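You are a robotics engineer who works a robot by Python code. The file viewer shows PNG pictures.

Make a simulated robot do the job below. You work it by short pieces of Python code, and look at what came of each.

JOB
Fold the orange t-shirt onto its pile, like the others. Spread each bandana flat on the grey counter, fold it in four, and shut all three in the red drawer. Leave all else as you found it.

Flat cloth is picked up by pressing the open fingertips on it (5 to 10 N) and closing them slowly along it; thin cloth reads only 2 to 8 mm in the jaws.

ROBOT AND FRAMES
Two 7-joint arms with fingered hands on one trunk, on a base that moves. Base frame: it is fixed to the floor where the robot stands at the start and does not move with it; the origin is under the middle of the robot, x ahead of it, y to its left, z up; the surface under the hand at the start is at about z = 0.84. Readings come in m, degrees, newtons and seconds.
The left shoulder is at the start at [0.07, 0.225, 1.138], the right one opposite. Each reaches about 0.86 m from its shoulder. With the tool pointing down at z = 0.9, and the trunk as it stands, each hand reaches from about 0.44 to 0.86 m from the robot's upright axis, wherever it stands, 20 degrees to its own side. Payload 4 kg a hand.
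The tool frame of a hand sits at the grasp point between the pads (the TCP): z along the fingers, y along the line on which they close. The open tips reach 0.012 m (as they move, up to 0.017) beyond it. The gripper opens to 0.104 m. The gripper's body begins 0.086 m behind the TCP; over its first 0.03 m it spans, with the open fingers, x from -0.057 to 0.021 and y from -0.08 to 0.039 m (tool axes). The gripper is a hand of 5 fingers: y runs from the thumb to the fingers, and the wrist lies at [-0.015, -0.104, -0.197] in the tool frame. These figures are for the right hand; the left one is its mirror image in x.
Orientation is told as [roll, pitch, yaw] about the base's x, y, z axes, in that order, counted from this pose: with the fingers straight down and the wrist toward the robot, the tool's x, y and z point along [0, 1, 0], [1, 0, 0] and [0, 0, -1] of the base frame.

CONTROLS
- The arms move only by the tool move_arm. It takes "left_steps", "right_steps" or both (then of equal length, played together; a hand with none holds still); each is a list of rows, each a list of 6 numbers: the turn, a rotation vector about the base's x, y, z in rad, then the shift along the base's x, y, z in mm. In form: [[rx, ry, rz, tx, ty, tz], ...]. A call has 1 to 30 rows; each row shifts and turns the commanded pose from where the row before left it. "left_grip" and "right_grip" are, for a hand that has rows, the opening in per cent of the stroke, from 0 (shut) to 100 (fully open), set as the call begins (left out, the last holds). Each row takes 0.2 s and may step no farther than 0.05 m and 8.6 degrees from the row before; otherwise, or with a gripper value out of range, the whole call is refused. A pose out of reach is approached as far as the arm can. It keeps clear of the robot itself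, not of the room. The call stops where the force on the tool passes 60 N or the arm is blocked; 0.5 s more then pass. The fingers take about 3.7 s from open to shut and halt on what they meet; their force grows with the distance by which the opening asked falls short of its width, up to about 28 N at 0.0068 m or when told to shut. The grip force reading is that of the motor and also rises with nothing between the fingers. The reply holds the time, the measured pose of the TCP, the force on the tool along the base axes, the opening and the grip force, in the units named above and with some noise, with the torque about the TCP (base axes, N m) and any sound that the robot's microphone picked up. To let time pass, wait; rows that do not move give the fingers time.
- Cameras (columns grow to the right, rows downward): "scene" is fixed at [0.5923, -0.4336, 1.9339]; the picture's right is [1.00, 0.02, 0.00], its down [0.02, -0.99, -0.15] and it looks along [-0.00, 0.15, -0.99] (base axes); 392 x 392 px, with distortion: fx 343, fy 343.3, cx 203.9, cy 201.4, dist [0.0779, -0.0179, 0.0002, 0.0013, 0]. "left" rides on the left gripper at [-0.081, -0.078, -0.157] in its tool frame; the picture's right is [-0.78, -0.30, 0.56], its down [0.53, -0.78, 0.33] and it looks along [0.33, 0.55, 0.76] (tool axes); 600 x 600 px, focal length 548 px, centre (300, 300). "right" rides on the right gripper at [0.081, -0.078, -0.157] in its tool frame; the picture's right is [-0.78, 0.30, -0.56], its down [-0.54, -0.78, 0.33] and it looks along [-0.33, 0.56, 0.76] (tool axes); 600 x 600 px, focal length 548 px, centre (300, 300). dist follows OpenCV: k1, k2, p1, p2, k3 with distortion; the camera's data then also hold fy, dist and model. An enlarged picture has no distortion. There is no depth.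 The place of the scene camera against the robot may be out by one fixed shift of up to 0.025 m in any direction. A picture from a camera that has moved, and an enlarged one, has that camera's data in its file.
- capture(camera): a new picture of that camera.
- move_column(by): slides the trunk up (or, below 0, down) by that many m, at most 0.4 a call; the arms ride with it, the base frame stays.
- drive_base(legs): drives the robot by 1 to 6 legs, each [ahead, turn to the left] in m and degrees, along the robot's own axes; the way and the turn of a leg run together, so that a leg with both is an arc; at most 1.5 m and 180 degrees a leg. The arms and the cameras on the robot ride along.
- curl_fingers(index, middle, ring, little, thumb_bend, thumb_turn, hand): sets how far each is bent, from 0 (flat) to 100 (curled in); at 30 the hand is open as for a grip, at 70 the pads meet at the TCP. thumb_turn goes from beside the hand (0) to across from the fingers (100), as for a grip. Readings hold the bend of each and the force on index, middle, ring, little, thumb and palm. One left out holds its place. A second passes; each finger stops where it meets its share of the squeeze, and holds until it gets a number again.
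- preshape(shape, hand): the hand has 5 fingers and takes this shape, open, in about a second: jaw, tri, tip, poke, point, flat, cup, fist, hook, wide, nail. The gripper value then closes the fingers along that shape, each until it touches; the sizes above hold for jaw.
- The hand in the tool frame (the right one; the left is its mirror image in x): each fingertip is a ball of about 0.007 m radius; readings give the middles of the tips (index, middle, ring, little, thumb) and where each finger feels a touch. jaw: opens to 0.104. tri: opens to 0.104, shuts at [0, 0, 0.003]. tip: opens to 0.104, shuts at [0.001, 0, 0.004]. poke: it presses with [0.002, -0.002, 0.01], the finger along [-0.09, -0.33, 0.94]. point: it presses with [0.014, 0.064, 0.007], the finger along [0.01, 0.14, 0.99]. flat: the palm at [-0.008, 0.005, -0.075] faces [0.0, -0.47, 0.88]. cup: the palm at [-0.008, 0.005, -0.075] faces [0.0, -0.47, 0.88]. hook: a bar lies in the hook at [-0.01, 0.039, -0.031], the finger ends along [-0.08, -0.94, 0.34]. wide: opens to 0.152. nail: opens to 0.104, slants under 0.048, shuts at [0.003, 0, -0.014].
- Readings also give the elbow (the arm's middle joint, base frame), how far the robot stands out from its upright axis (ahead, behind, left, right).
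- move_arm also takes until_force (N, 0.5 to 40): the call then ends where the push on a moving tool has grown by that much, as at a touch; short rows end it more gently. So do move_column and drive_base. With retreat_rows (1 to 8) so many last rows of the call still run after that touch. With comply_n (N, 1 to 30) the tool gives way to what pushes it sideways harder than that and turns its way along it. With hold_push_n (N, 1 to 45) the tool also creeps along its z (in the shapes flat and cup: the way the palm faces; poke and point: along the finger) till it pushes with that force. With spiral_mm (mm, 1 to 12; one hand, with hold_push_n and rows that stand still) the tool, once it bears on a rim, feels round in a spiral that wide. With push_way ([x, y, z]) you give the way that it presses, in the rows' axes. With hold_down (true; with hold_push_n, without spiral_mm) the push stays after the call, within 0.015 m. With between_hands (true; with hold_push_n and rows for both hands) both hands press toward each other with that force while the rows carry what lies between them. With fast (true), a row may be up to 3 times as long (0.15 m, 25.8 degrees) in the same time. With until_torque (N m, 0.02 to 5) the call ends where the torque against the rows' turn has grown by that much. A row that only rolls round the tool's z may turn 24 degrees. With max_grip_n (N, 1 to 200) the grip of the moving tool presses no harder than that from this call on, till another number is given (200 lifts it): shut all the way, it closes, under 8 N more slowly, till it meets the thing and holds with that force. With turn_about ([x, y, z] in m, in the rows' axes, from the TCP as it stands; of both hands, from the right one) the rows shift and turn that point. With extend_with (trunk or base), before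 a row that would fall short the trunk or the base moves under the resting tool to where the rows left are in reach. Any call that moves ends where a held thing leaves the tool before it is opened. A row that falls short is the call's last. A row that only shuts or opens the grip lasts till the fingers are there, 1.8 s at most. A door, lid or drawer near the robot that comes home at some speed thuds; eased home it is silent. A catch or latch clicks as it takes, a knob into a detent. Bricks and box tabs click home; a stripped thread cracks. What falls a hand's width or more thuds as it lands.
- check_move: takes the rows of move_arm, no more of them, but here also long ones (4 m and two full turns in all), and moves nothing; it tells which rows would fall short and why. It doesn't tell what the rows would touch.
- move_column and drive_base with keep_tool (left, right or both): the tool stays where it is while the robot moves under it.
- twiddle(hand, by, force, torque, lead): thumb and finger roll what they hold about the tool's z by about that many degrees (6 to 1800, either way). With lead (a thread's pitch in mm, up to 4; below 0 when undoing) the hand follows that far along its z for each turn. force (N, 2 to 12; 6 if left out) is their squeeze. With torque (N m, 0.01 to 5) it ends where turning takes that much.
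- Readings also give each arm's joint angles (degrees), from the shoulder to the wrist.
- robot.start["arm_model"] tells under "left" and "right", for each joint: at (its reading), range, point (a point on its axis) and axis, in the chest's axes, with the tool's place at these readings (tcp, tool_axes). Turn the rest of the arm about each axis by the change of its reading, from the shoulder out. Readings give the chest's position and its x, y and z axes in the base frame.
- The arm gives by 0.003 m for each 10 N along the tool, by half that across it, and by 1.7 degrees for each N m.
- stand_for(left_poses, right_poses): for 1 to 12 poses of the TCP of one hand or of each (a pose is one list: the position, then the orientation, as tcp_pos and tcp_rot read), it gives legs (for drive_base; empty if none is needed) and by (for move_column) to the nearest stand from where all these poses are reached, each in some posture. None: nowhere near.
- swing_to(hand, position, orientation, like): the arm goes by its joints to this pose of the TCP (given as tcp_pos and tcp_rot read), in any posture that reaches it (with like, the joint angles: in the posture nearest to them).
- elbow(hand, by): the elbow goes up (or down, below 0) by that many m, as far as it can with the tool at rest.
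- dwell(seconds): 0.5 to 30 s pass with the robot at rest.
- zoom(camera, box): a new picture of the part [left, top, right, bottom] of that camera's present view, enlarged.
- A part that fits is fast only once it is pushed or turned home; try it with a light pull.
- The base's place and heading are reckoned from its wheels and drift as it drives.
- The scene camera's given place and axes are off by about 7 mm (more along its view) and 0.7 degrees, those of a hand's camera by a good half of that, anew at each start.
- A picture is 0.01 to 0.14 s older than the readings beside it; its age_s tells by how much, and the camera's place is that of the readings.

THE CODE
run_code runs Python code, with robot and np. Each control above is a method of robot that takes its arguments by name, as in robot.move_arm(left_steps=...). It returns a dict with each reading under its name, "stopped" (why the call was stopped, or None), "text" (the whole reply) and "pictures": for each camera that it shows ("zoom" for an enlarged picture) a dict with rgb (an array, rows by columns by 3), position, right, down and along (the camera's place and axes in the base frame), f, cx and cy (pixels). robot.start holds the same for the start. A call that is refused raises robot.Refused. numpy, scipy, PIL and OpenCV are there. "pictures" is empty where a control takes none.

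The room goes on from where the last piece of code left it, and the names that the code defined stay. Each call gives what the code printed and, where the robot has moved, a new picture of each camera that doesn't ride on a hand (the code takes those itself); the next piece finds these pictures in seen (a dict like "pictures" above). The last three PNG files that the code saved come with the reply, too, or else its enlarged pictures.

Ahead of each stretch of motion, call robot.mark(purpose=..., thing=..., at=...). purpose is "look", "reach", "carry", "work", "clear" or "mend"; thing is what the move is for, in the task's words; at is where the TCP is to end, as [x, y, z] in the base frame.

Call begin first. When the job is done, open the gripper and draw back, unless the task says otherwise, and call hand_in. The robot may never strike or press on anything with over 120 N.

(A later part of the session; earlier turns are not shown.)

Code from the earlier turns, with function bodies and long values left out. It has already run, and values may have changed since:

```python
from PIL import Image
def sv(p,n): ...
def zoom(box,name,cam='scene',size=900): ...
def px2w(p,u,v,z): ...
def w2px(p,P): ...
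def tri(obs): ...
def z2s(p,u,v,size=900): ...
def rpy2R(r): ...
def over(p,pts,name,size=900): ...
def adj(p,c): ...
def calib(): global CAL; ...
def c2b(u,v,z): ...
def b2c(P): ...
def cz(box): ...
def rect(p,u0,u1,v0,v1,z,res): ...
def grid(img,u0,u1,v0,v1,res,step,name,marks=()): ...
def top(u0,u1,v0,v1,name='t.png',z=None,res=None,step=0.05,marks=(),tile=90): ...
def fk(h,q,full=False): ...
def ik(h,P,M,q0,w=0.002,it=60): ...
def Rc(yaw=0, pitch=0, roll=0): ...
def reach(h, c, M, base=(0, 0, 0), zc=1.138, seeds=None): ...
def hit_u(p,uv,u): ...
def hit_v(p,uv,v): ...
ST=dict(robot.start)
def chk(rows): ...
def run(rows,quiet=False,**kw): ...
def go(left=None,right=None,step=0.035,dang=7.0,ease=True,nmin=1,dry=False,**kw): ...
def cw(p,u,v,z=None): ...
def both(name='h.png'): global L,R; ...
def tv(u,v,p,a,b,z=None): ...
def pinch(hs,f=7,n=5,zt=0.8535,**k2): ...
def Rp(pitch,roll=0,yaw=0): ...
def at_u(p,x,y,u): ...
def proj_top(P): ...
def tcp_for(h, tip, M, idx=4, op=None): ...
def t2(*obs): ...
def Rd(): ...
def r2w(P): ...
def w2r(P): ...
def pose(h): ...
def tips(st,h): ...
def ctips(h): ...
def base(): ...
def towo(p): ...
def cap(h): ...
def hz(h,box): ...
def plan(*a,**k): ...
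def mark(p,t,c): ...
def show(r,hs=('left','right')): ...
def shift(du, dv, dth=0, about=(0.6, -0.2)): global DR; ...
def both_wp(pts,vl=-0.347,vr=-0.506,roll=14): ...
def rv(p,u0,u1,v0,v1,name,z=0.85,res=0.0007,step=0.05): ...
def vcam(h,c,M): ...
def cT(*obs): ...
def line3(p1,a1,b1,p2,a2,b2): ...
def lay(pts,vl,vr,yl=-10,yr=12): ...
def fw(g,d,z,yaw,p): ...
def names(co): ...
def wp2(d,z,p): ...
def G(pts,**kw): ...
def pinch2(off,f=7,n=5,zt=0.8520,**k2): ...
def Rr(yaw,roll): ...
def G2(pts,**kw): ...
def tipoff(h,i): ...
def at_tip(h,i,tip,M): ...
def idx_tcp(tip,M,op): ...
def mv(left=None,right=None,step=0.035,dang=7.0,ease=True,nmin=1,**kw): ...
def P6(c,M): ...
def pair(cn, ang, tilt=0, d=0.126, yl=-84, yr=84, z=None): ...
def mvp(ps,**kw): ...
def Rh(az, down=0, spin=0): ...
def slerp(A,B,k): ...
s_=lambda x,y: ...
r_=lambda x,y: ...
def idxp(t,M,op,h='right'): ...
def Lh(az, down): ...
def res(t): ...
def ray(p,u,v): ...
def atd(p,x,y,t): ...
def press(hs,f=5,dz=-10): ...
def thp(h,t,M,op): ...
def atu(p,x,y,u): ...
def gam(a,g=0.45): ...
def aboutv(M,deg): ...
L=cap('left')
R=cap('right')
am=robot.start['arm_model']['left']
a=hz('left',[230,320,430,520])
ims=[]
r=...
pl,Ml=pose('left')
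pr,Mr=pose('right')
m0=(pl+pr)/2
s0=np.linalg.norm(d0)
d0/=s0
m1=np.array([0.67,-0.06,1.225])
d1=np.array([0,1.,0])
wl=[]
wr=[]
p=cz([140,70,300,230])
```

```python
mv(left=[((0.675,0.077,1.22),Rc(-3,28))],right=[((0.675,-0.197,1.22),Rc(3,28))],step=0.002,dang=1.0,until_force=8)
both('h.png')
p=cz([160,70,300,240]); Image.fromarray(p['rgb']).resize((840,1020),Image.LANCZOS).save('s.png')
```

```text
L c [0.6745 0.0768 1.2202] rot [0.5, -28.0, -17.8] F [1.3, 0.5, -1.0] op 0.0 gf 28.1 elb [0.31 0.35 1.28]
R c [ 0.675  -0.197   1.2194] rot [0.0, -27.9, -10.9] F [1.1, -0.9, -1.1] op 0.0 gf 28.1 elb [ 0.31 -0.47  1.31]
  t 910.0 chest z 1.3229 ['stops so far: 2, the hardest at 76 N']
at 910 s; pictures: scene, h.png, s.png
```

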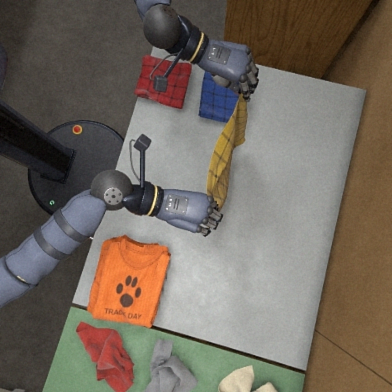

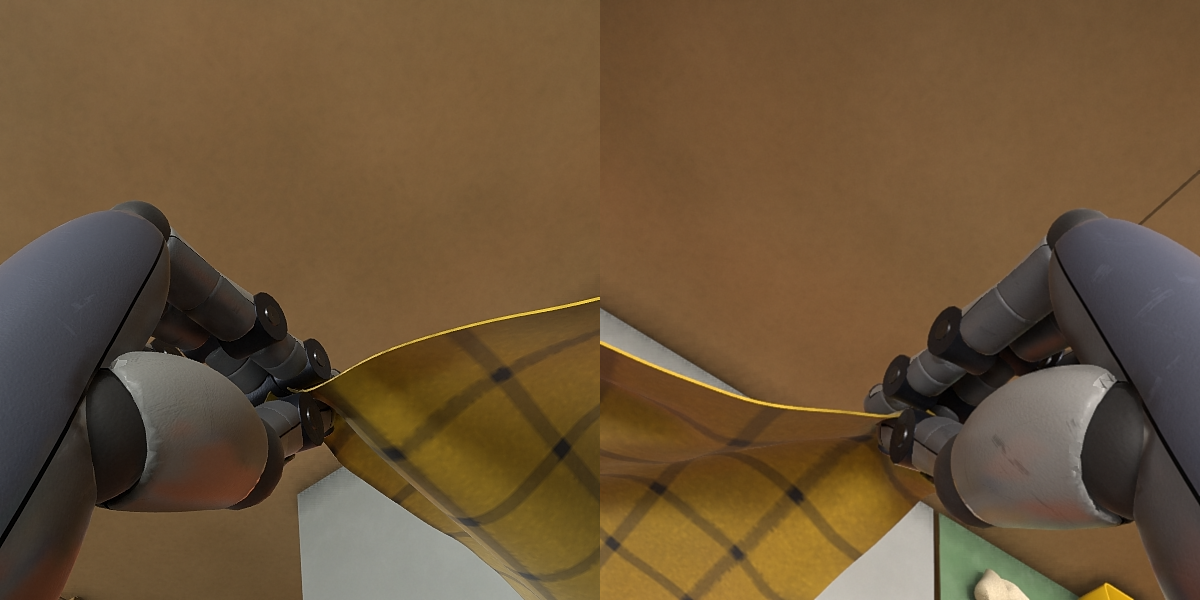

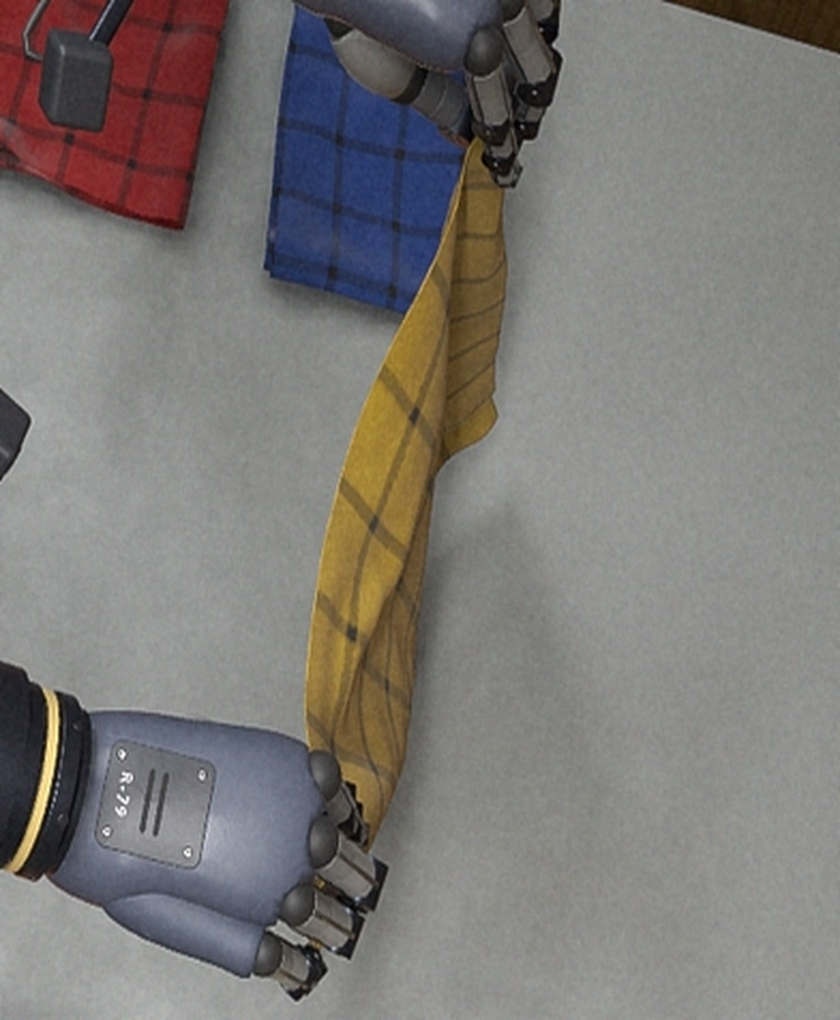

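```python
sc=p['rgb'].shape[1]/840
for z in (0.90,0.92,0.94): print(z,cw(p,497*sc,420*sc,z),cw(p,440*sc,470*sc,z))
print(atu(p,497*sc,420*sc,0.69))
# top-edge crossings
S=[(433,263),(380,368),(342,480),(316,595),(307,705)]
for x,y in S: print(cw(p,x*sc,y*sc,1.22))
print(ctips('left'),ctips('right'))
print(t2((p,380*sc,368*sc),(L,578,302)),t2((p,433*sc,263*sc),(L,468,328)))
print(t2((p,307*sc,705*sc),(R,168,403)),t2((p,316*sc,595*sc),(R,25,353)))
```

```text
0.9 [0.724  0.0399 0.9   ] [ 0.6971 -0.0009  0.9   ]
0.92 [0.7232 0.0338 0.92  ] [ 0.6968 -0.0062  0.92  ]
0.94 [0.7224 0.0277 0.94  ] [ 0.6965 -0.0116  0.94  ]
[ 0.69   -0.2167  1.7428]
[0.6658 0.0055 1.22  ]
[ 0.6551 -0.0478  1.22  ]
[ 0.6518 -0.1014  1.22  ]
[ 0.6539 -0.154   1.22  ]
[ 0.6625 -0.2016  1.22  ]
[[0.6813 0.0693 1.2181]
 [0.6769 0.0867 1.2157]
 [0.6762 0.1045 1.2196]
 [0.6722 0.119  1.2325]
 [0.6745 0.0762 1.2192]] [[ 0.6794 -0.1891  1.2178]
 [ 0.6788 -0.2081  1.2158]
 [ 0.6766 -0.2248  1.2194]
 [ 0.6735 -0.2396  1.2303]
 [ 0.6731 -0.1982  1.2159]]
(array([ 0.6597, -0.0266,  1.2022]), array([0.0157, 0.0157])) (array([0.6666, 0.0123, 1.2164]), array([0.0051, 0.0051]))
(array([ 0.6687, -0.1783,  1.1906]), array([0.0212, 0.0212])) (array([ 0.6547, -0.1307,  1.195 ]), array([0.0188, 0.0188]))
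at 910 s; pictures: none, as the robot has not moved
```

```python
print(p['rgb'].shape)
sx=p['rgb'].shape[1]/840; sy=p['rgb'].shape[0]/1020
for z in (0.90,0.92,0.94): print(z,cw(p,497*sx,420*sy,z),cw(p,440*sx,470*sy,z))
for x,y in S: print(cw(p,x*sx,y*sy,1.21))
print(t2((p,380*sx,368*sy),(L,578,302)),t2((p,433*sx,263*sy),(L,468,328)))
print(t2((p,307*sx,705*sy),(R,168,403)),t2((p,316*sx,595*sy),(R,25,353)))
print('L marks',t2((p,415*sx,415*sy),(L,500,374)))
a=hz('left',[270,300,600,600]); Image.fromarray(gam(a['rgb'])).resize((900,900)).save('h.png')
q=cz([205,85,265,165]); Image.fromarray(q['rgb']).resize((900,900),Image.LANCZOS).save('s.png')
```

```text
(392, 392, 3)
0.9 [0.7122 0.0872 0.9   ] [0.6837 0.0516 0.9   ]
0.92 [0.7116 0.0803 0.92  ] [0.6837 0.0453 0.92  ]
0.94 [0.711  0.0733 0.94  ] [0.6836 0.0389 0.94  ]
[0.6602 0.0308 1.21  ]
[ 0.6471 -0.0151  1.21  ]
[ 0.6415 -0.0613  1.21  ]
[ 0.6414 -0.1064  1.21  ]
[ 0.648  -0.1471  1.21  ]
(array([ 0.6488, -0.0143,  1.2182]), array([0.0038, 0.0038])) (array([0.6599, 0.0197, 1.2262]), array([0.004, 0.004]))
(array([ 0.6479, -0.1498,  1.2182]), array([0.0013, 0.0013])) (array([ 0.6412, -0.1105,  1.2146]), array([0.003, 0.003]))
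L marks (array([6.7000e-01, 6.0000e-04, 1.1843e+00]), array([0.0198, 0.0198]))
at 910 s; pictures: h.png, s.png
```

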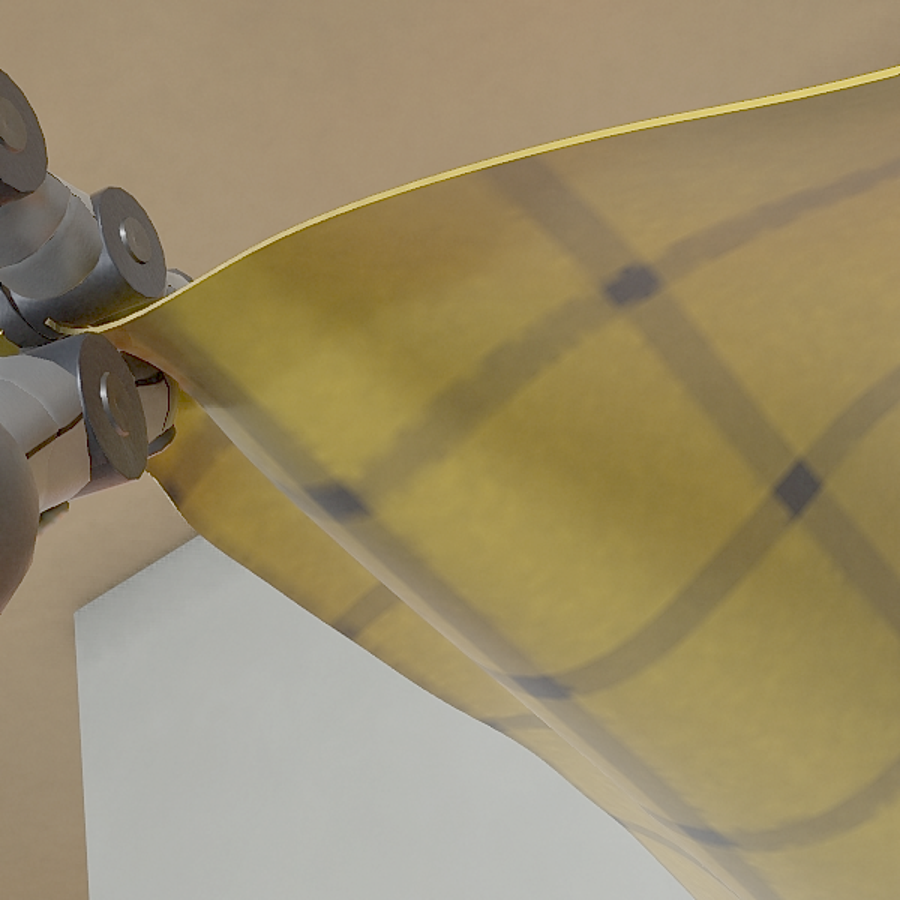

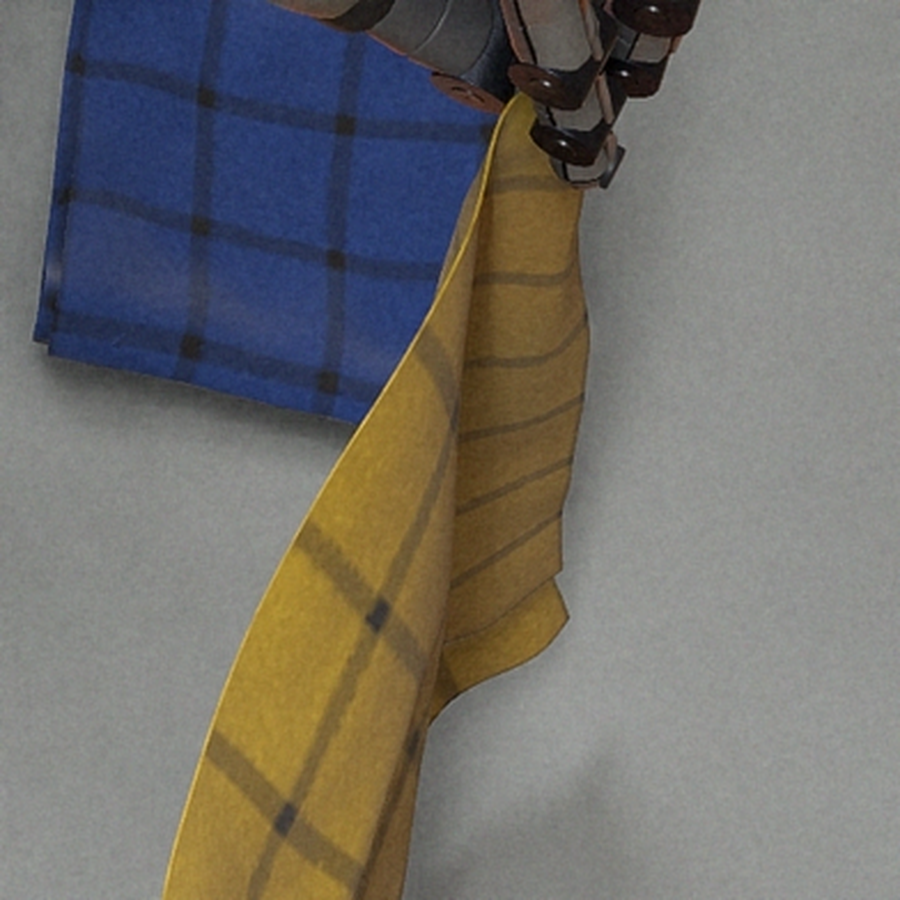

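```python
pts=[(0.703,1.190,28),(0.675,1.155,28),(0.56,1.05,32),(0.45,0.948,40),(0.385,0.888,48),(0.358,0.868,52)]
wl=[((u,0.078,z),Rc(-1,pt)) for u,z,pt in pts]; wr=[((u,-0.198,z),Rc(1,pt)) for u,z,pt in pts]
go(left=wl,right=wr,step=0.018,dang=4,dry=True)
mark('work','yellow bandana',wl[-1][0])
mv(left=wl,right=wr,step=0.018,dang=4)
both('h.png')
top(0.26,0.76,-0.30,0.20,'t.png',marks=[tuple(ctips(h)[i]) for h in('left','right') for i in (0,)])
```

```text
31 rows every row is in reach
left fingertips at the last pose, as now bent (base frame): [[0.383, -0.019, 0.869], [0.385, -0.002, 0.865], [0.387, 0.016, 0.867], [0.382, 0.032, 0.877], [0.379, -0.011, 0.867]]
right fingertips at the last pose, as now bent (base frame): [[0.317, -0.272, 0.868], [0.312, -0.291, 0.866], [0.304, -0.305, 0.868], [0.292, -0.318, 0.877], [0.31, -0.279, 0.865]]
L c [0.3585 0.0778 0.8678] rot [-0.3, -52.1, -15.3] F [1.9, 1.7, -1.5] op 0.0 gf 27.3 elb [0.13 0.36 1.07]
R c [ 0.3587 -0.1978  0.8682] rot [0.2, -51.8, -13.6] F [0.0, -2.0, -1.6] op 0.0 gf 27.9 elb [ 0.16 -0.47  1.08]
  t 917.9 chest z 1.3227 ['stops so far: 2, the hardest at 76 N']
top: u=0.760-row*0.00050, v=0.200-col*0.00050
at 919 s; pictures: scene, h.png, t.png
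```

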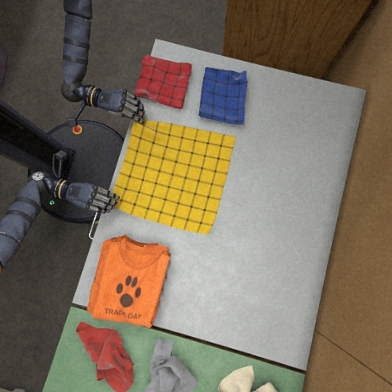

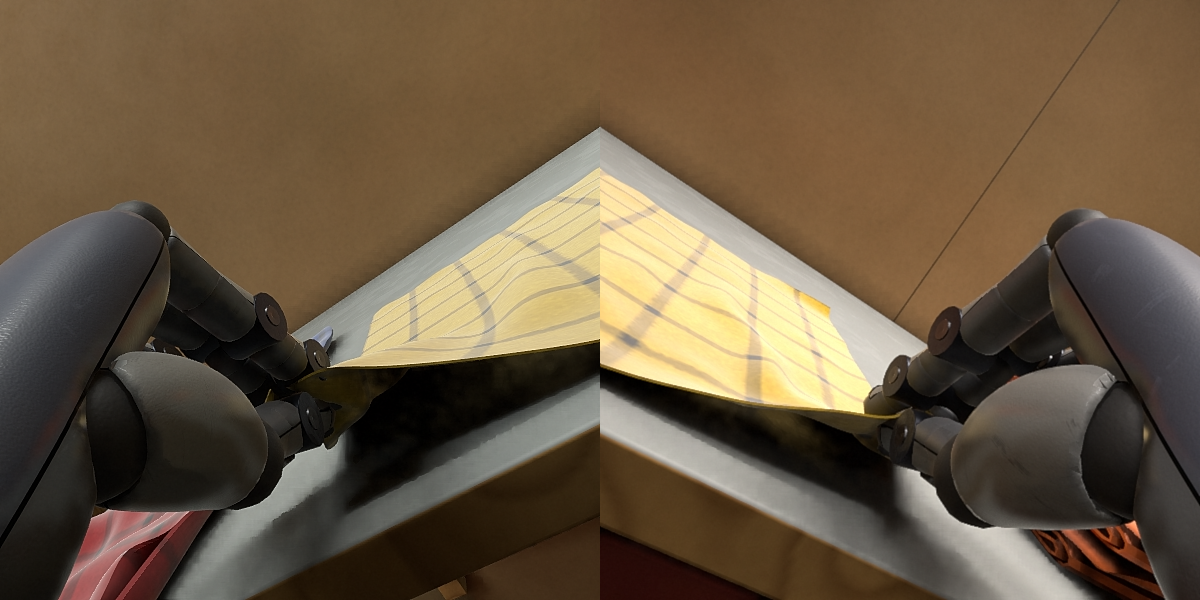

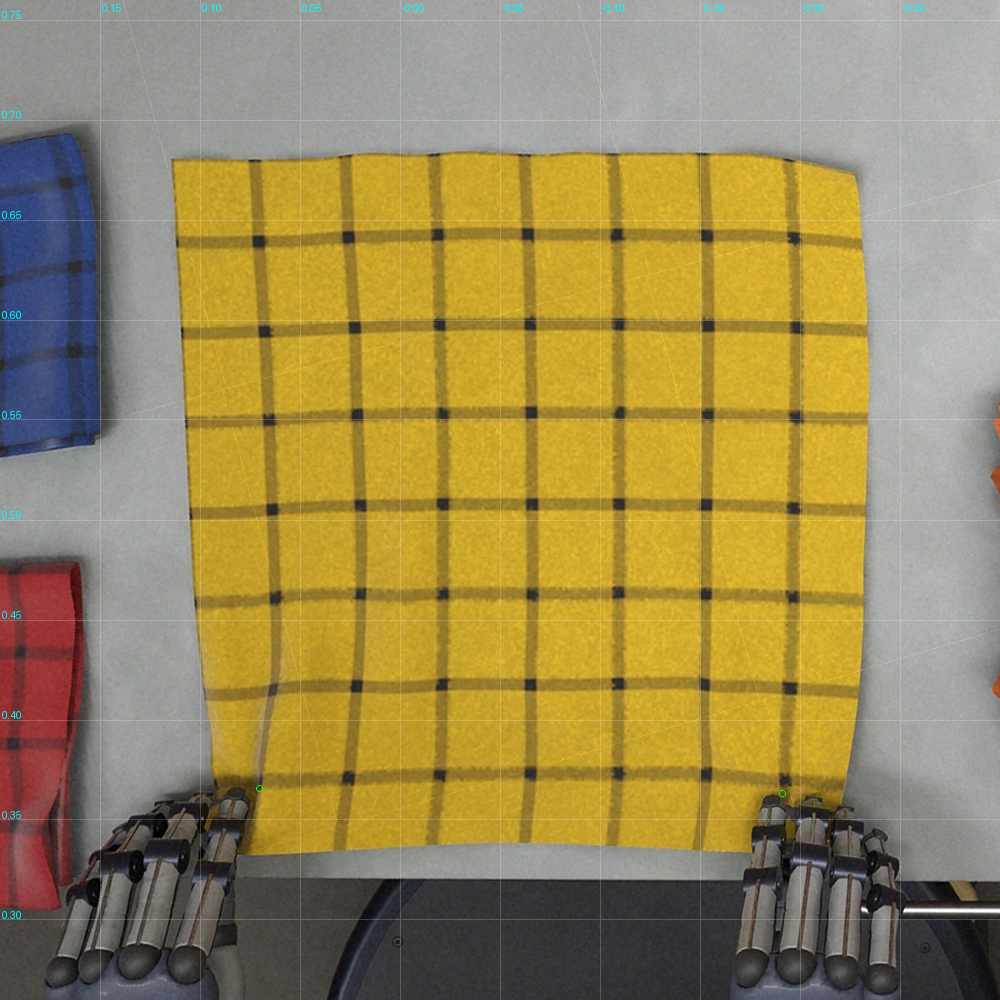

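```python
VL,VR=0.080,-0.198
Ml=Rc(-3,50); Mr=Rc(3,50)
mark('clear','yellow bandana',thp('left',(0.298,VL,0.858),Ml,70)[0])
mv(left=[thp('left',(0.350,VL,0.860),Ml,25)],right=[thp('right',(0.350,VR,0.860),Mr,25)],nmin=5,ease=False,left_grip=25,right_grip=25)
Ml=Rc(-6,47); Mr=Rc(6,47)
mv(left=[thp('left',(0.322,VL,0.859),Ml,45),thp('left',(0.296,VL,0.858),Ml,70)],right=[thp('right',(0.322,VR,0.859),Mr,45),thp('right',(0.296,VR,0.858),Mr,70)],nmin=8,ease=False,left_grip=70,right_grip=70)
print(ctips('left'),ctips('right'))
top(0.26,0.76,-0.30,0.20,'t.png',marks=[tuple(ctips(h)[i]) for h in('left','right') for i in (0,)])
both('h.png')
```

```text
L c [0.3606 0.0793 0.878 ] rot [-0.3, -50.1, -16.7] F [2.0, 1.2, -2.2] op 0.0264 gf 0.1 elb [0.13 0.37 1.08]
R c [ 0.3609 -0.1977  0.8781] rot [-0.5, -50.3, -11.3] F [-1.4, -2.5, -2.6] op 0.0269 gf 0.0 elb [ 0.17 -0.48  1.1 ]
  t 920.0 chest z 1.3227 ['stops so far: 2, the hardest at 76 N']
L c [0.3237 0.0772 0.8924] rot [0.0, -47.1, -20.5] F [2.8, 0.8, -1.7] op 0.0722 gf 0.1 elb [0.12 0.39 1.09]
R c [ 0.3233 -0.1955  0.8921] rot [0.0, -46.9, -8.0] F [-1.7, -1.0, -0.3] op 0.0715 gf 0.0 elb [ 0.16 -0.5   1.11]
  t 922.1 chest z 1.3233 ['stops so far: 2, the hardest at 76 N']
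[[0.355  0.067  0.9218]
 [0.357  0.0849 0.9214]
 [0.356  0.1019 0.9245]
 [0.3494 0.1175 0.9345]
 [0.2955 0.0803 0.8565]] [[ 0.355  -0.1857  0.9213]
 [ 0.3578 -0.2031  0.9216]
 [ 0.356  -0.2194  0.9246]
 [ 0.3495 -0.2347  0.9337]
 [ 0.2955 -0.1988  0.8569]]
top: u=0.760-row*0.00050, v=0.200-col*0.00050
at 922 s; pictures: scene, t.png, h.png
```

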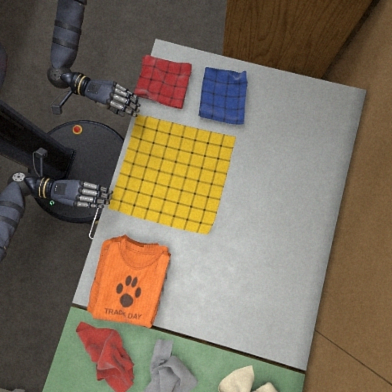

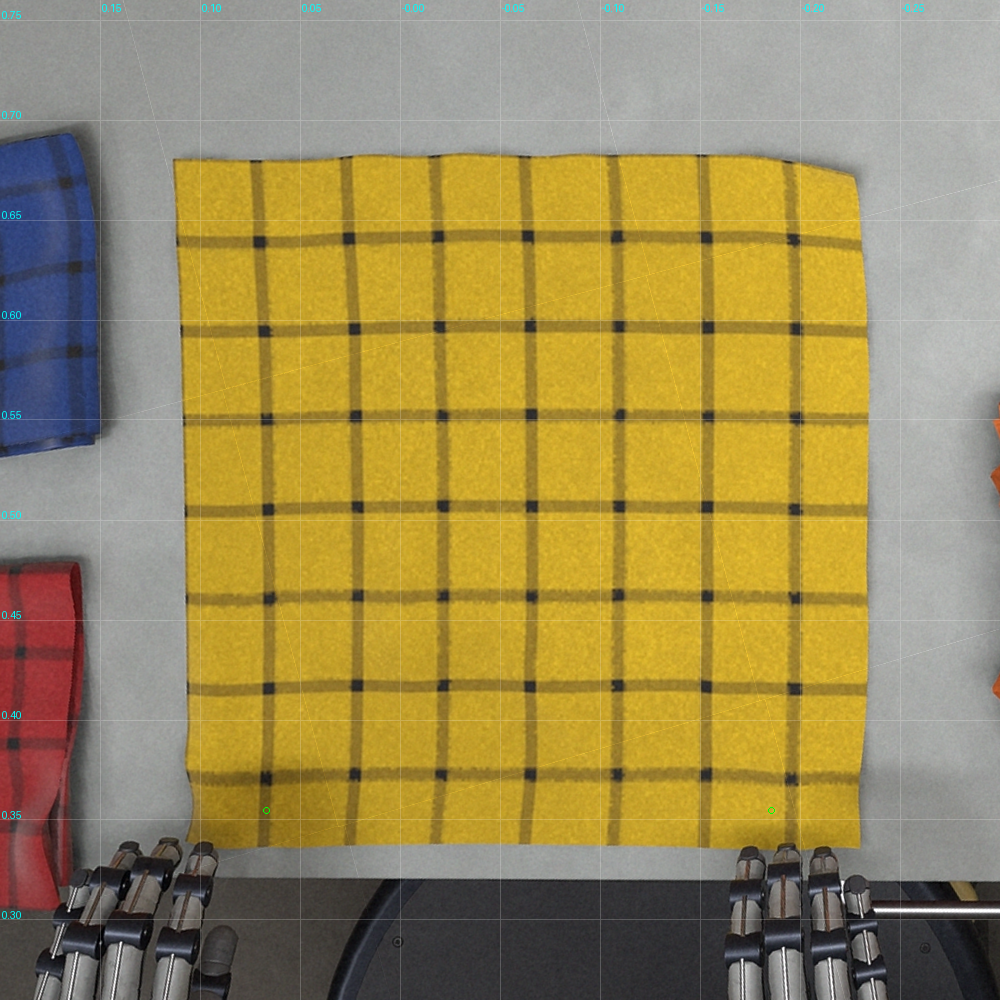

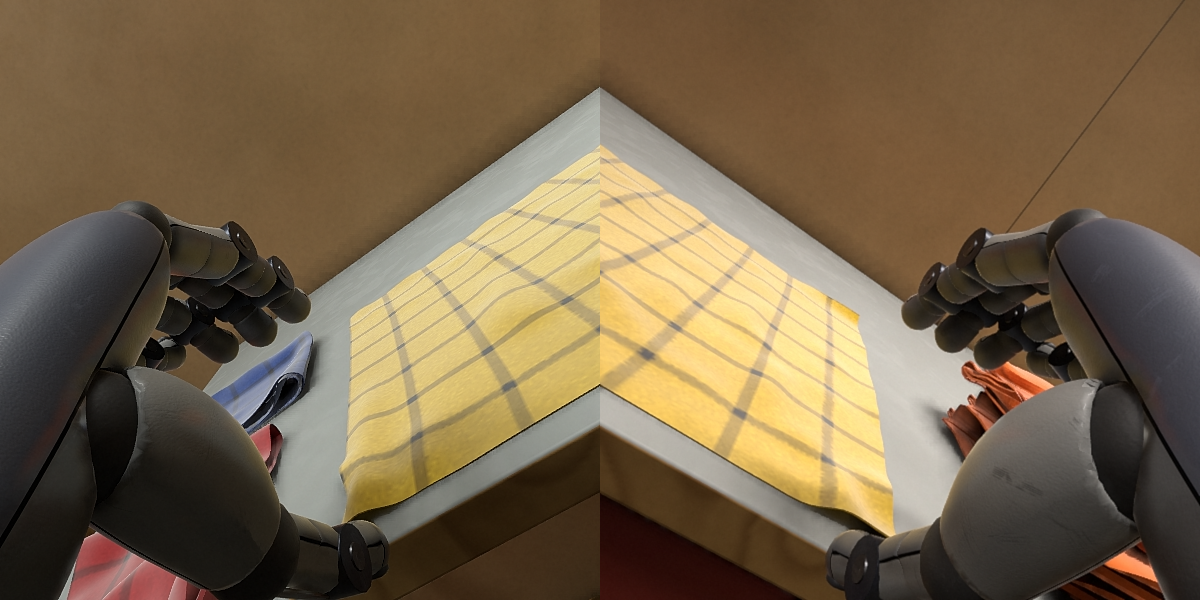

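```python
mark('reach','yellow bandana',pose('left')[0])
show(robot.drive_base(legs=[[-0.092,0]],keep_tool='both'))
show(robot.move_column(by=-0.135,keep_tool='both'))
print(base())
print(ctips('left'),ctips('right'))
a=top(0.26,0.46,-0.30,0.20,'t.png',z=0.9215,marks=[tuple(ctips(h)[i]) for h in('left','right') for i in (0,1,2)])
for yaw in (8,14,20):
    for nm,c,M in (('pre',(0.272,0.085,0.815),Rc(-yaw,75)),('end',(0.64,0.085,0.868),aboutv(Rc(-yaw,75),90))):
        t=thp('left',c,M,50 if nm=='pre' else 0)
        print(yaw,nm,reach('left',*t,base(),1.19))
```

```text
L c [0.3231 0.0778 0.8925] rot [0.0, -47.1, -20.4] F [1.3, 1.7, -2.5] op 0.0722 gf 0.1 elb [0.07 0.38 1.1 ]
R c [ 0.3227 -0.1947  0.8916] rot [0.0, -46.9, -8.0] F [-5.0, 0.2, -1.1] op 0.0715 gf 0.0 elb [ 0.1  -0.49  1.12]
  t 924.4 chest z 1.3229 ['stops so far: 2, the hardest at 76 N']
L c [0.3244 0.078  0.8932] rot [0.0, -47.1, -20.4] F [2.6, 1.9, -1.7] op 0.0722 gf 0.2 elb [0.08 0.42 1.01]
R c [ 0.3238 -0.1948  0.892 ] rot [0.0, -46.9, -8.0] F [-3.0, -1.3, -1.6] op 0.0715 gf 0.0 elb [ 0.1  -0.53  1.04]
  t 926.9 chest z 1.1896 ['stops so far: 2, the hardest at 76 N']
(-0.124, -0.0503, -0.1)
[[0.3558 0.0679 0.9226]
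 [0.3577 0.0858 0.9222]
 [0.3566 0.1028 0.9253]
 [0.3501 0.1184 0.9353]
 [0.2962 0.0811 0.8573]] [[ 0.3554 -0.1849  0.9212]
 [ 0.3582 -0.2023  0.9215]
 [ 0.3564 -0.2187  0.9245]
 [ 0.3499 -0.2339  0.9336]
 [ 0.296  -0.198   0.8568]]
top: u=0.460-row*0.00050, v=0.200-col*0.00050
8 pre (np.float64(0.0), array([  28.,   44., -104.,  107.,   88.,   94.,  -60.]), array([0.06, 0.39, 0.97]))
8 end (np.float64(0.0211), array([ 73.,   3., -46.,  22.,  46., -64.,  13.]), array([0.27, 0.18, 1.11]))
14 pre (np.float64(0.0), array([ 23.,  48., -97., 107.,  82.,  85., -54.]), array([0.04, 0.41, 0.97]))
14 end (np.float64(0.0245), array([ 72.,   4., -44.,  21.,  51., -64.,  10.]), array([0.27, 0.19, 1.1 ]))
20 pre (np.float64(0.0), array([ 19.,  51., -91., 107.,  76.,  78., -48.]), array([0.02, 0.42, 0.98]))
20 end (np.float64(0.0267), array([ 71.,   6., -41.,  20.,  56., -63.,   7.]), array([0.26, 0.19, 1.1 ]))
at 927 s; pictures: scene, t.png
```

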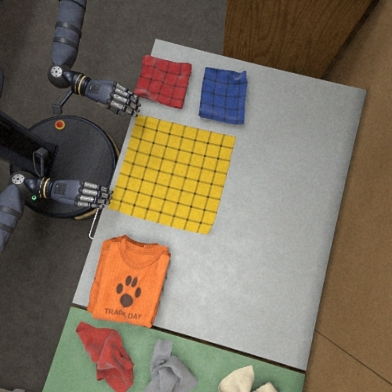

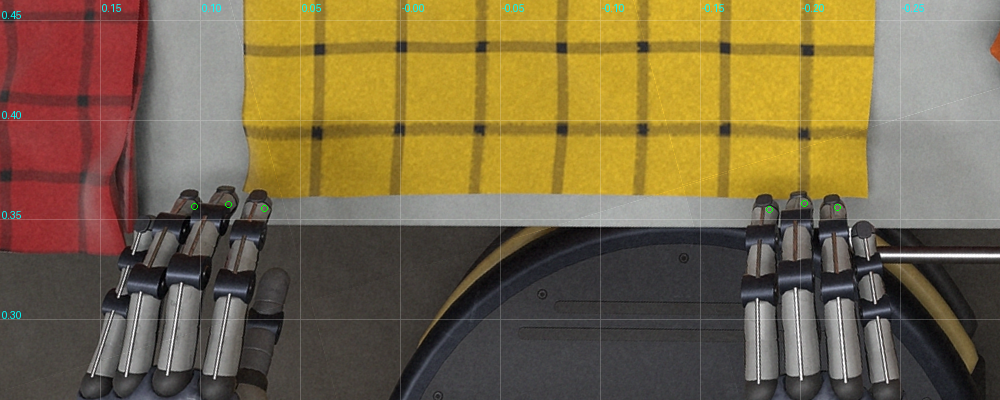

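```python
shift(0.001,0.002)
Ml=Rc(-8,47); Mr=Rc(8,47)
wl=[idxp((0.358,0.064,0.885),Ml,70,'left'),idxp((0.369,0.061,0.856),Ml,70,'left')]
wr=[idxp((0.358,-0.181,0.885),Mr,70,'right'),idxp((0.369,-0.180,0.856),Mr,70,'right')]
mark('reach','yellow bandana',wl[-1][0])
mv(left=wl,right=wr,step=0.02)
press(['left','right'],5,dz=-7)
print(ctips('left'),ctips('right'))
```

```text
L c [0.3371 0.071  0.827 ] rot [0.0, -47.1, -22.1] F [2.9, 0.4, -1.7] op 0.0722 gf 0.0 elb [0.08 0.4  0.99]
R c [ 0.337  -0.1899  0.8275] rot [-0.1, -47.0, -6.2] F [-1.6, -0.8, 0.2] op 0.0715 gf 0.0 elb [ 0.1  -0.51  1.02]
  t 928.5 chest z 1.1871 ['stops so far: 2, the hardest at 76 N']
L c [0.3367 0.0711 0.8154] rot [0.1, -47.8, -22.1] F [2.7, 0.7, 5.3] op 0.0734 gf 0.0 elb [0.08 0.4  0.98]
R c [ 0.3365 -0.1903  0.8152] rot [0.0, -47.8, -6.3] F [-3.6, -2.0, 4.9] op 0.073 gf 0.1 elb [ 0.1  -0.51  1.01]
  t 930.0 chest z 1.1871 ['left_touch: [[-0.0062, 0.04, 0.0081], -, -, -, -]', 'stops so far: 2, the hardest at 76 N']
[[0.3683 0.0614 0.8464]
 [0.3719 0.077  0.8467]
 [0.3692 0.095  0.8479]
 [0.363  0.1107 0.8578]
 [0.309  0.075  0.7792]] [[ 0.3689 -0.18    0.8468]
 [ 0.3706 -0.1962  0.848 ]
 [ 0.3694 -0.2133  0.8481]
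 [ 0.3632 -0.2287  0.8571]
 [ 0.3094 -0.1943  0.7796]]
at 930 s; pictures: scene
```

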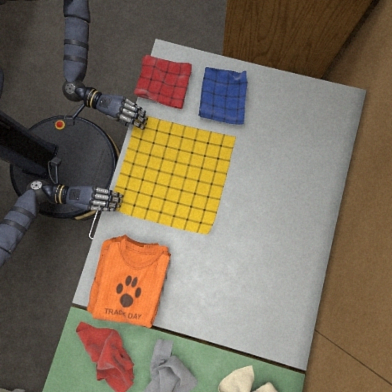

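```python
pl,Ml=pose('left'); pr,Mr=pose('right')
d=np.array([-0.041,0,0])
mark('work','yellow bandana',pl+d)
mv(left=[(tuple(pl+d),Ml)],right=[(tuple(pr+d),Mr)],step=0.008,hold_push_n=5,push_way=[0,0,-1])
print(ctips('left'),ctips('right'))
top(0.24,0.74,-0.30,0.20,'t.png',marks=[tuple(ctips(h)[i]) for h in('left','right') for i in (0,)])
both('h.png')
```

```text
L c [0.297  0.0708 0.817 ] rot [0.0, -48.0, -22.0] F [5.2, 2.4, 6.5] op 0.0713 gf 0.2 elb [0.06 0.41 0.98]
R c [ 0.2967 -0.1898  0.8175] rot [0.0, -47.7, -6.3] F [-1.3, -1.7, 7.6] op 0.0694 gf 0.0 elb [ 0.08 -0.52  1.01]
  t 932.1 chest z 1.1871 ['left_touch: [[-0.006, 0.0378, 0.0077], [0.0115, 0.0381, 0.0083], -, -, -]', 'stops so far: 2, the hardest at 76 N']
[[0.3272 0.0599 0.8463]
 [0.3296 0.0777 0.8465]
 [0.3294 0.0948 0.8495]
 [0.3231 0.1106 0.8594]
 [0.2694 0.0747 0.7807]] [[ 0.3262 -0.1791  0.8456]
 [ 0.3297 -0.1975  0.8465]
 [ 0.3296 -0.2129  0.8504]
 [ 0.3234 -0.2283  0.8594]
 [ 0.2695 -0.1938  0.7819]]
top: u=0.740-row*0.00050, v=0.200-col*0.00050
at 932 s; pictures: scene, t.png, h.png
```

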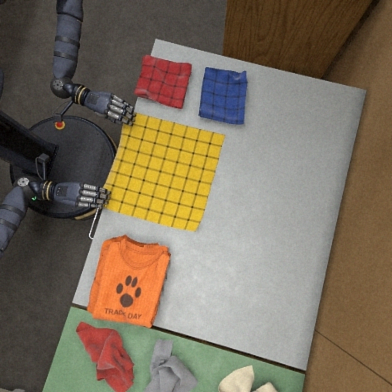

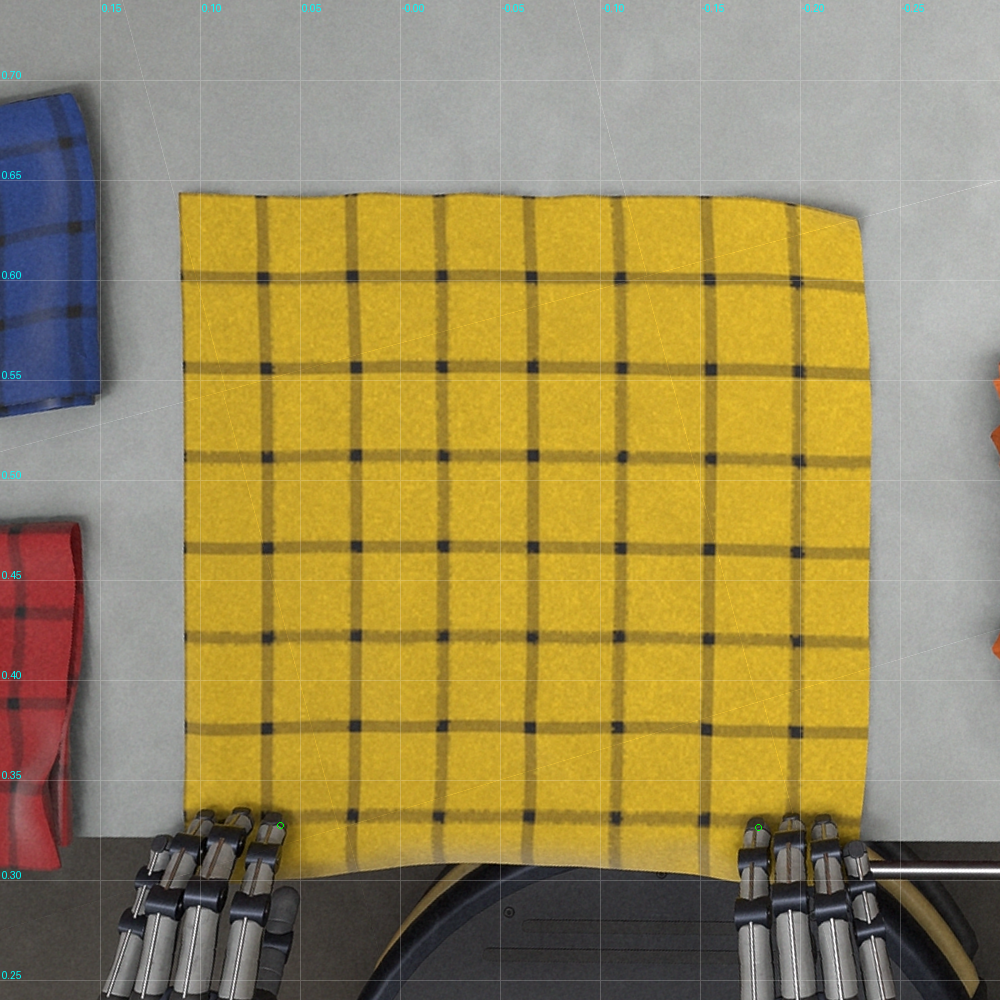

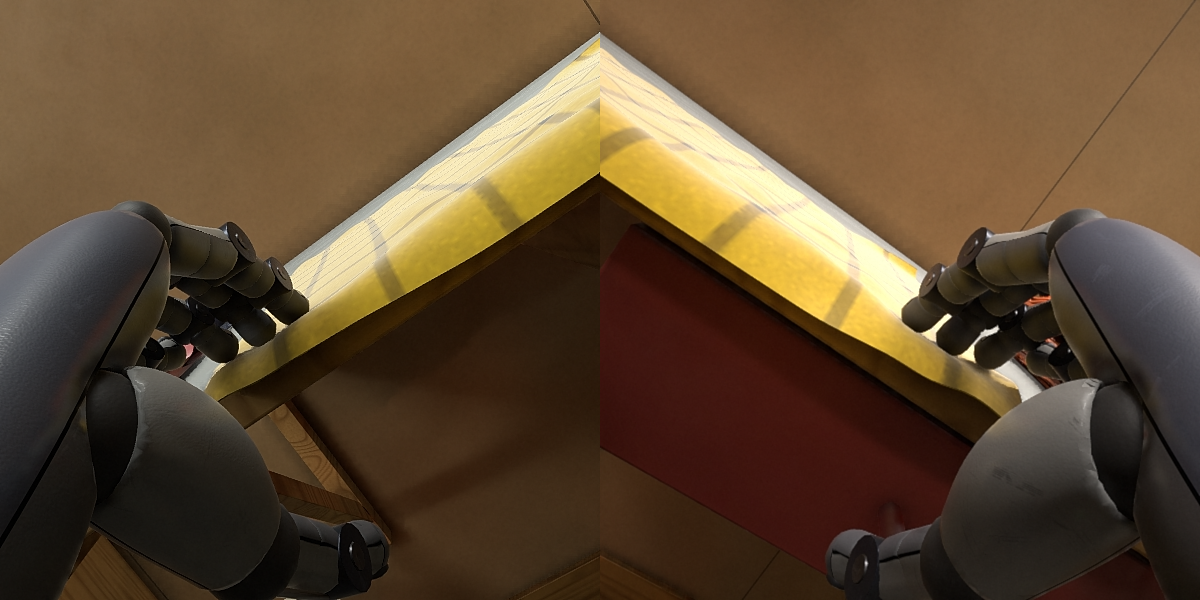

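```python
VL,VR=0.085,-0.208
MLy=Rc(-14,75); MRy=Rc(14,75)
wl=[thp('left',(0.270,0.076,0.792),Rc(-9,52),70),thp('left',(0.288,0.082,0.800),Rc(-12,66),58),thp('left',(0.308,VL,0.805),MLy,50)]
wr=[thp('right',(0.270,-0.195,0.793),Rc(9,52),70),thp('right',(0.288,-0.203,0.801),Rc(12,66),58),thp('right',(0.308,VR,0.805),MRy,50)]
mark('reach','yellow bandana',wl[-1][0])
mv(left=wl,right=wr,step=0.012,dang=4,left_grip=50,right_grip=50)
print(ctips('left'),ctips('right'))
both('h.png')
```

```text
L c [0.3125 0.0839 0.8344] rot [0.4, -74.2, -29.0] F [2.1, 1.4, -0.8] op 0.0521 gf 0.0 elb [0.06 0.4  0.97]
R c [ 0.3133 -0.2071  0.8349] rot [-0.1, -74.2, -0.3] F [-2.9, -1.2, -1.2] op 0.0526 gf 0.2 elb [ 0.08 -0.51  0.99]
  t 934.5 chest z 1.1876 ['stops so far: 2, the hardest at 76 N']
[[0.3232 0.0745 0.8648]
 [0.3277 0.0912 0.8651]
 [0.3274 0.1079 0.8678]
 [0.3216 0.1259 0.8712]
 [0.3064 0.0852 0.8008]] [[ 0.324  -0.198   0.8658]
 [ 0.3282 -0.2146  0.8654]
 [ 0.3294 -0.2319  0.8675]
 [ 0.3217 -0.2487  0.8715]
 [ 0.3069 -0.2081  0.8012]]
at 935 s; pictures: scene, h.png
```

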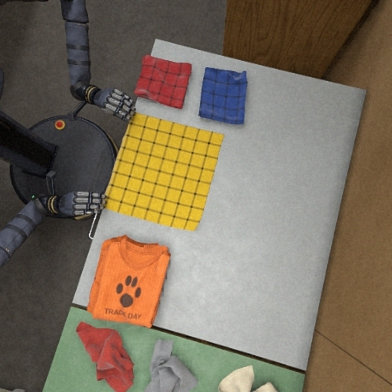

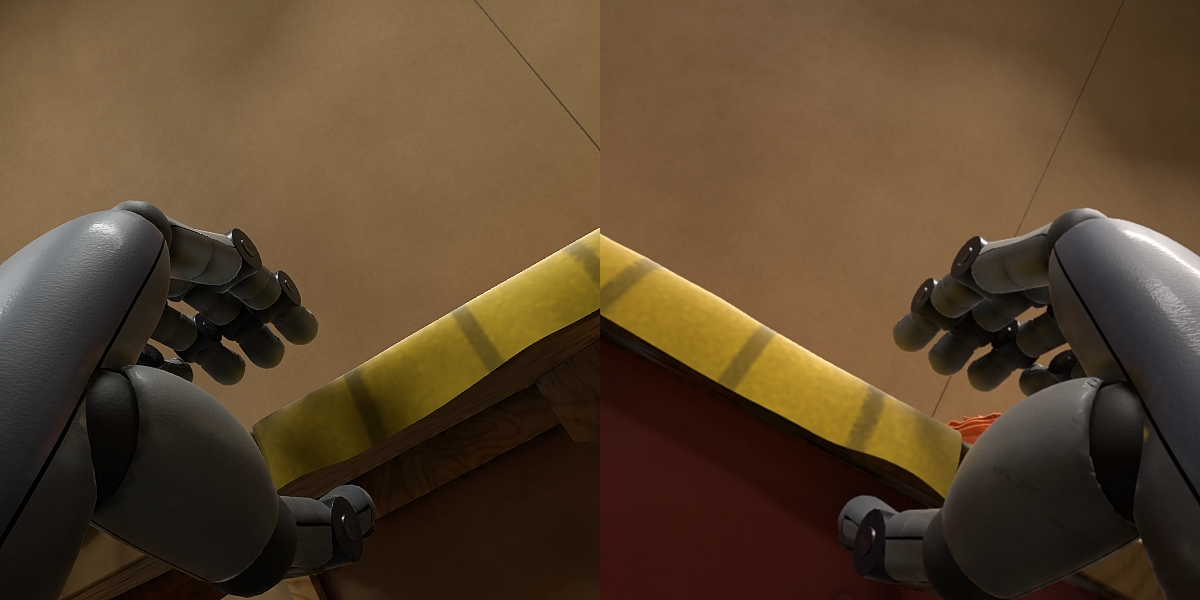

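```python
def atv(p,x,y,v):
    o,d=ray(p,x,y); o=b2c(o); d=b2c(d); return (o+d*(v-o[1])/d[1]).round(4)
print(atv(L,377,445,0.067),atv(L,497,367,0.023),atv(L,352,372,0.067))
print(atv(R,255,450,-0.196),atv(R,128,388,-0.152),atv(R,277,390,-0.196))
a=top(0.26,0.40,-0.30,0.20,'t.png',z=0.82)
print(atu(L,275,488,0.305),atu(R,345,497,0.305))
```

```text
[0.2957 0.067  0.8132] [0.3106 0.023  0.8176] [0.3358 0.067  0.8432]
[ 0.3057 -0.196   0.8162] [ 0.3076 -0.152   0.815 ] [ 0.3209 -0.196   0.8389]
top: u=0.400-row*0.00050, v=0.200-col*0.00050
[0.305  0.1041 0.8167] [ 0.305  -0.2289  0.8164]
at 935 s; pictures: t.png
```

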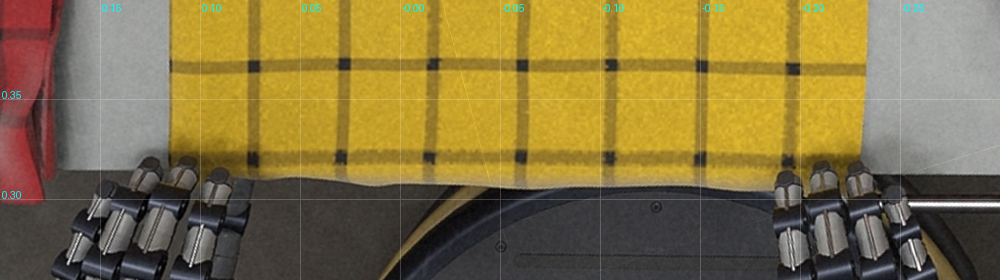

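```python
path=[(0.3165,0.808),(0.3140,0.815),(0.309,0.826),(0.306,0.836),(0.310,0.846),(0.314,0.855),(0.323,0.856)]
wl=[thp('left',(u,VL,z),MLy,50) for u,z in path]; wr=[thp('right',(u,VR,z),MRy,50) for u,z in path]
mv(left=wl,right=wr,step=0.005)
print(ctips('left'),ctips('right'))
both('h.png')
```

```text
L c [0.3289 0.0832 0.8886] rot [-0.2, -74.8, -28.3] F [3.1, 0.4, -2.6] op 0.0521 gf 0.1 elb [0.06 0.41 0.99]
R c [ 0.3281 -0.2072  0.8886] rot [0.3, -75.2, -0.6] F [-2.4, -3.2, -2.3] op 0.0526 gf 0.0 elb [ 0.09 -0.52  1.02]
  t 938.2 chest z 1.1881 ['stops so far: 2, the hardest at 76 N']
[[0.3393 0.074  0.9191]
 [0.3437 0.0907 0.9194]
 [0.3434 0.1075 0.922 ]
 [0.3375 0.1254 0.9253]
 [0.3231 0.0844 0.855 ]] [[ 0.3383 -0.1982  0.9198]
 [ 0.3425 -0.2148  0.9193]
 [ 0.3438 -0.2321  0.9213]
 [ 0.336  -0.249   0.9251]
 [ 0.3223 -0.208   0.8548]]
at 938 s; pictures: scene, h.png
```

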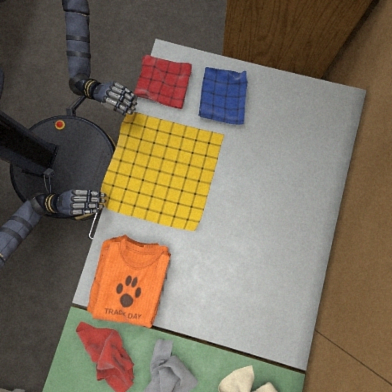

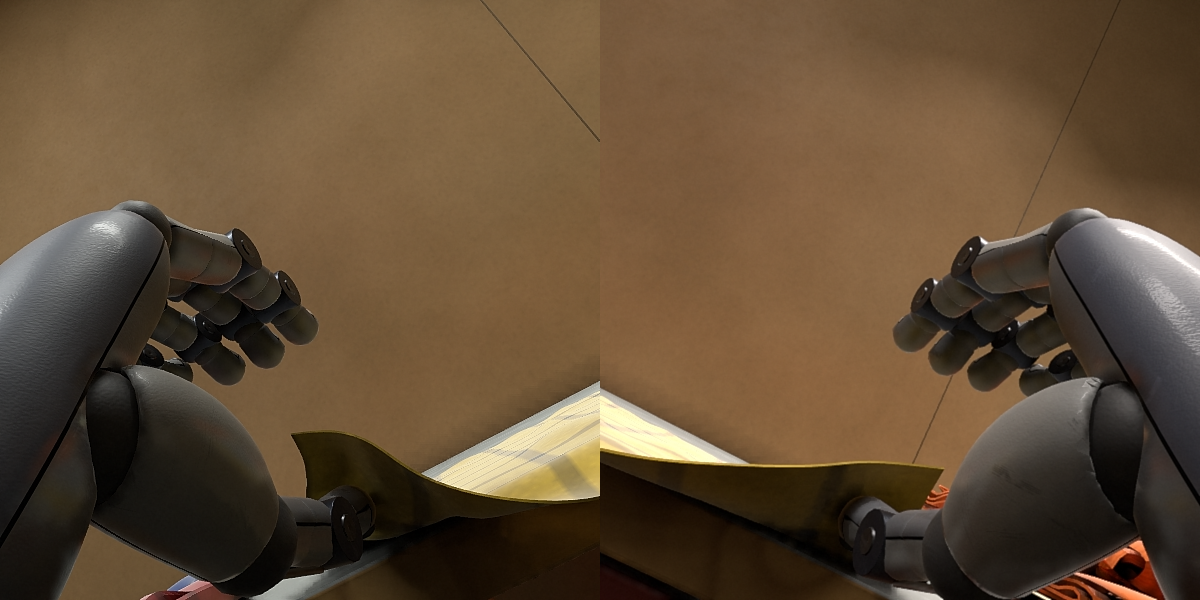

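```python
mv(left=[thp('left',(0.323,VL,0.856),MLy,0)],right=[thp('right',(0.323,VR,0.856),MRy,0)],nmin=9,ease=False,left_grip=0,right_grip=0)
print(ctips('left'),ctips('right'))
both('h.png')
arc=[(0.345,0.912,18),(0.39,0.958,38),(0.448,0.981,55),(0.512,0.975,68),(0.561,0.941,77),(0.589,0.902,82),(0.605,0.882,87),(0.614,0.868,90)]
wl=[((u,VL-0.002,z),aboutv(MLy,a)) for u,z,a in arc]; wr=[((u,VR+0.002,z),aboutv(MRy,a)) for u,z,a in arc]
go(left=wl+[((0.632,VL-0.002,0.868),aboutv(MLy,88))],right=wr+[((0.632,VR+0.002,0.868),aboutv(MRy,88))],step=0.02,dang=5,dry=True)
top(0.24,0.74,-0.30,0.20,'t.png')
```

```text
L c [0.3216 0.0852 0.8643] rot [-0.4, -74.8, -27.7] F [3.0, 1.7, -0.6] op 0.0 gf 0.0 elb [0.06 0.41 0.98]
R c [ 0.322  -0.2076  0.8645] rot [0.4, -75.2, -0.7] F [-0.6, -2.7, -1.2] op 0.0 gf 0.1 elb [ 0.09 -0.52  1.01]
  t 940.6 chest z 1.1881 ['stops so far: 2, the hardest at 76 N']
[[0.3255 0.0785 0.8701]
 [0.3285 0.0947 0.8636]
 [0.3304 0.1117 0.8664]
 [0.3208 0.1283 0.8705]
 [0.3214 0.0848 0.8542]] [[ 0.3241 -0.2011  0.8645]
 [ 0.3298 -0.2176  0.8653]
 [ 0.3295 -0.2346  0.8661]
 [ 0.3228 -0.252   0.8715]
 [ 0.3221 -0.208   0.8524]]
25 rows every row is in reach
left fingertips at the last pose, as now bent (base frame): [[0.644, -0.083, 0.864], [0.646, -0.066, 0.86], [0.65, -0.048, 0.861], [0.659, -0.033, 0.868], [0.636, -0.073, 0.865]]
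right fingertips at the last pose, as now bent (base frame): [[0.575, -0.348, 0.865], [0.569, -0.364, 0.86], [0.565, -0.381, 0.861], [0.566, -0.398, 0.868], [0.563, -0.352, 0.866]]
top: u=0.740-row*0.00050, v=0.200-col*0.00050
at 942 s; pictures: scene, h.png, t.png
```

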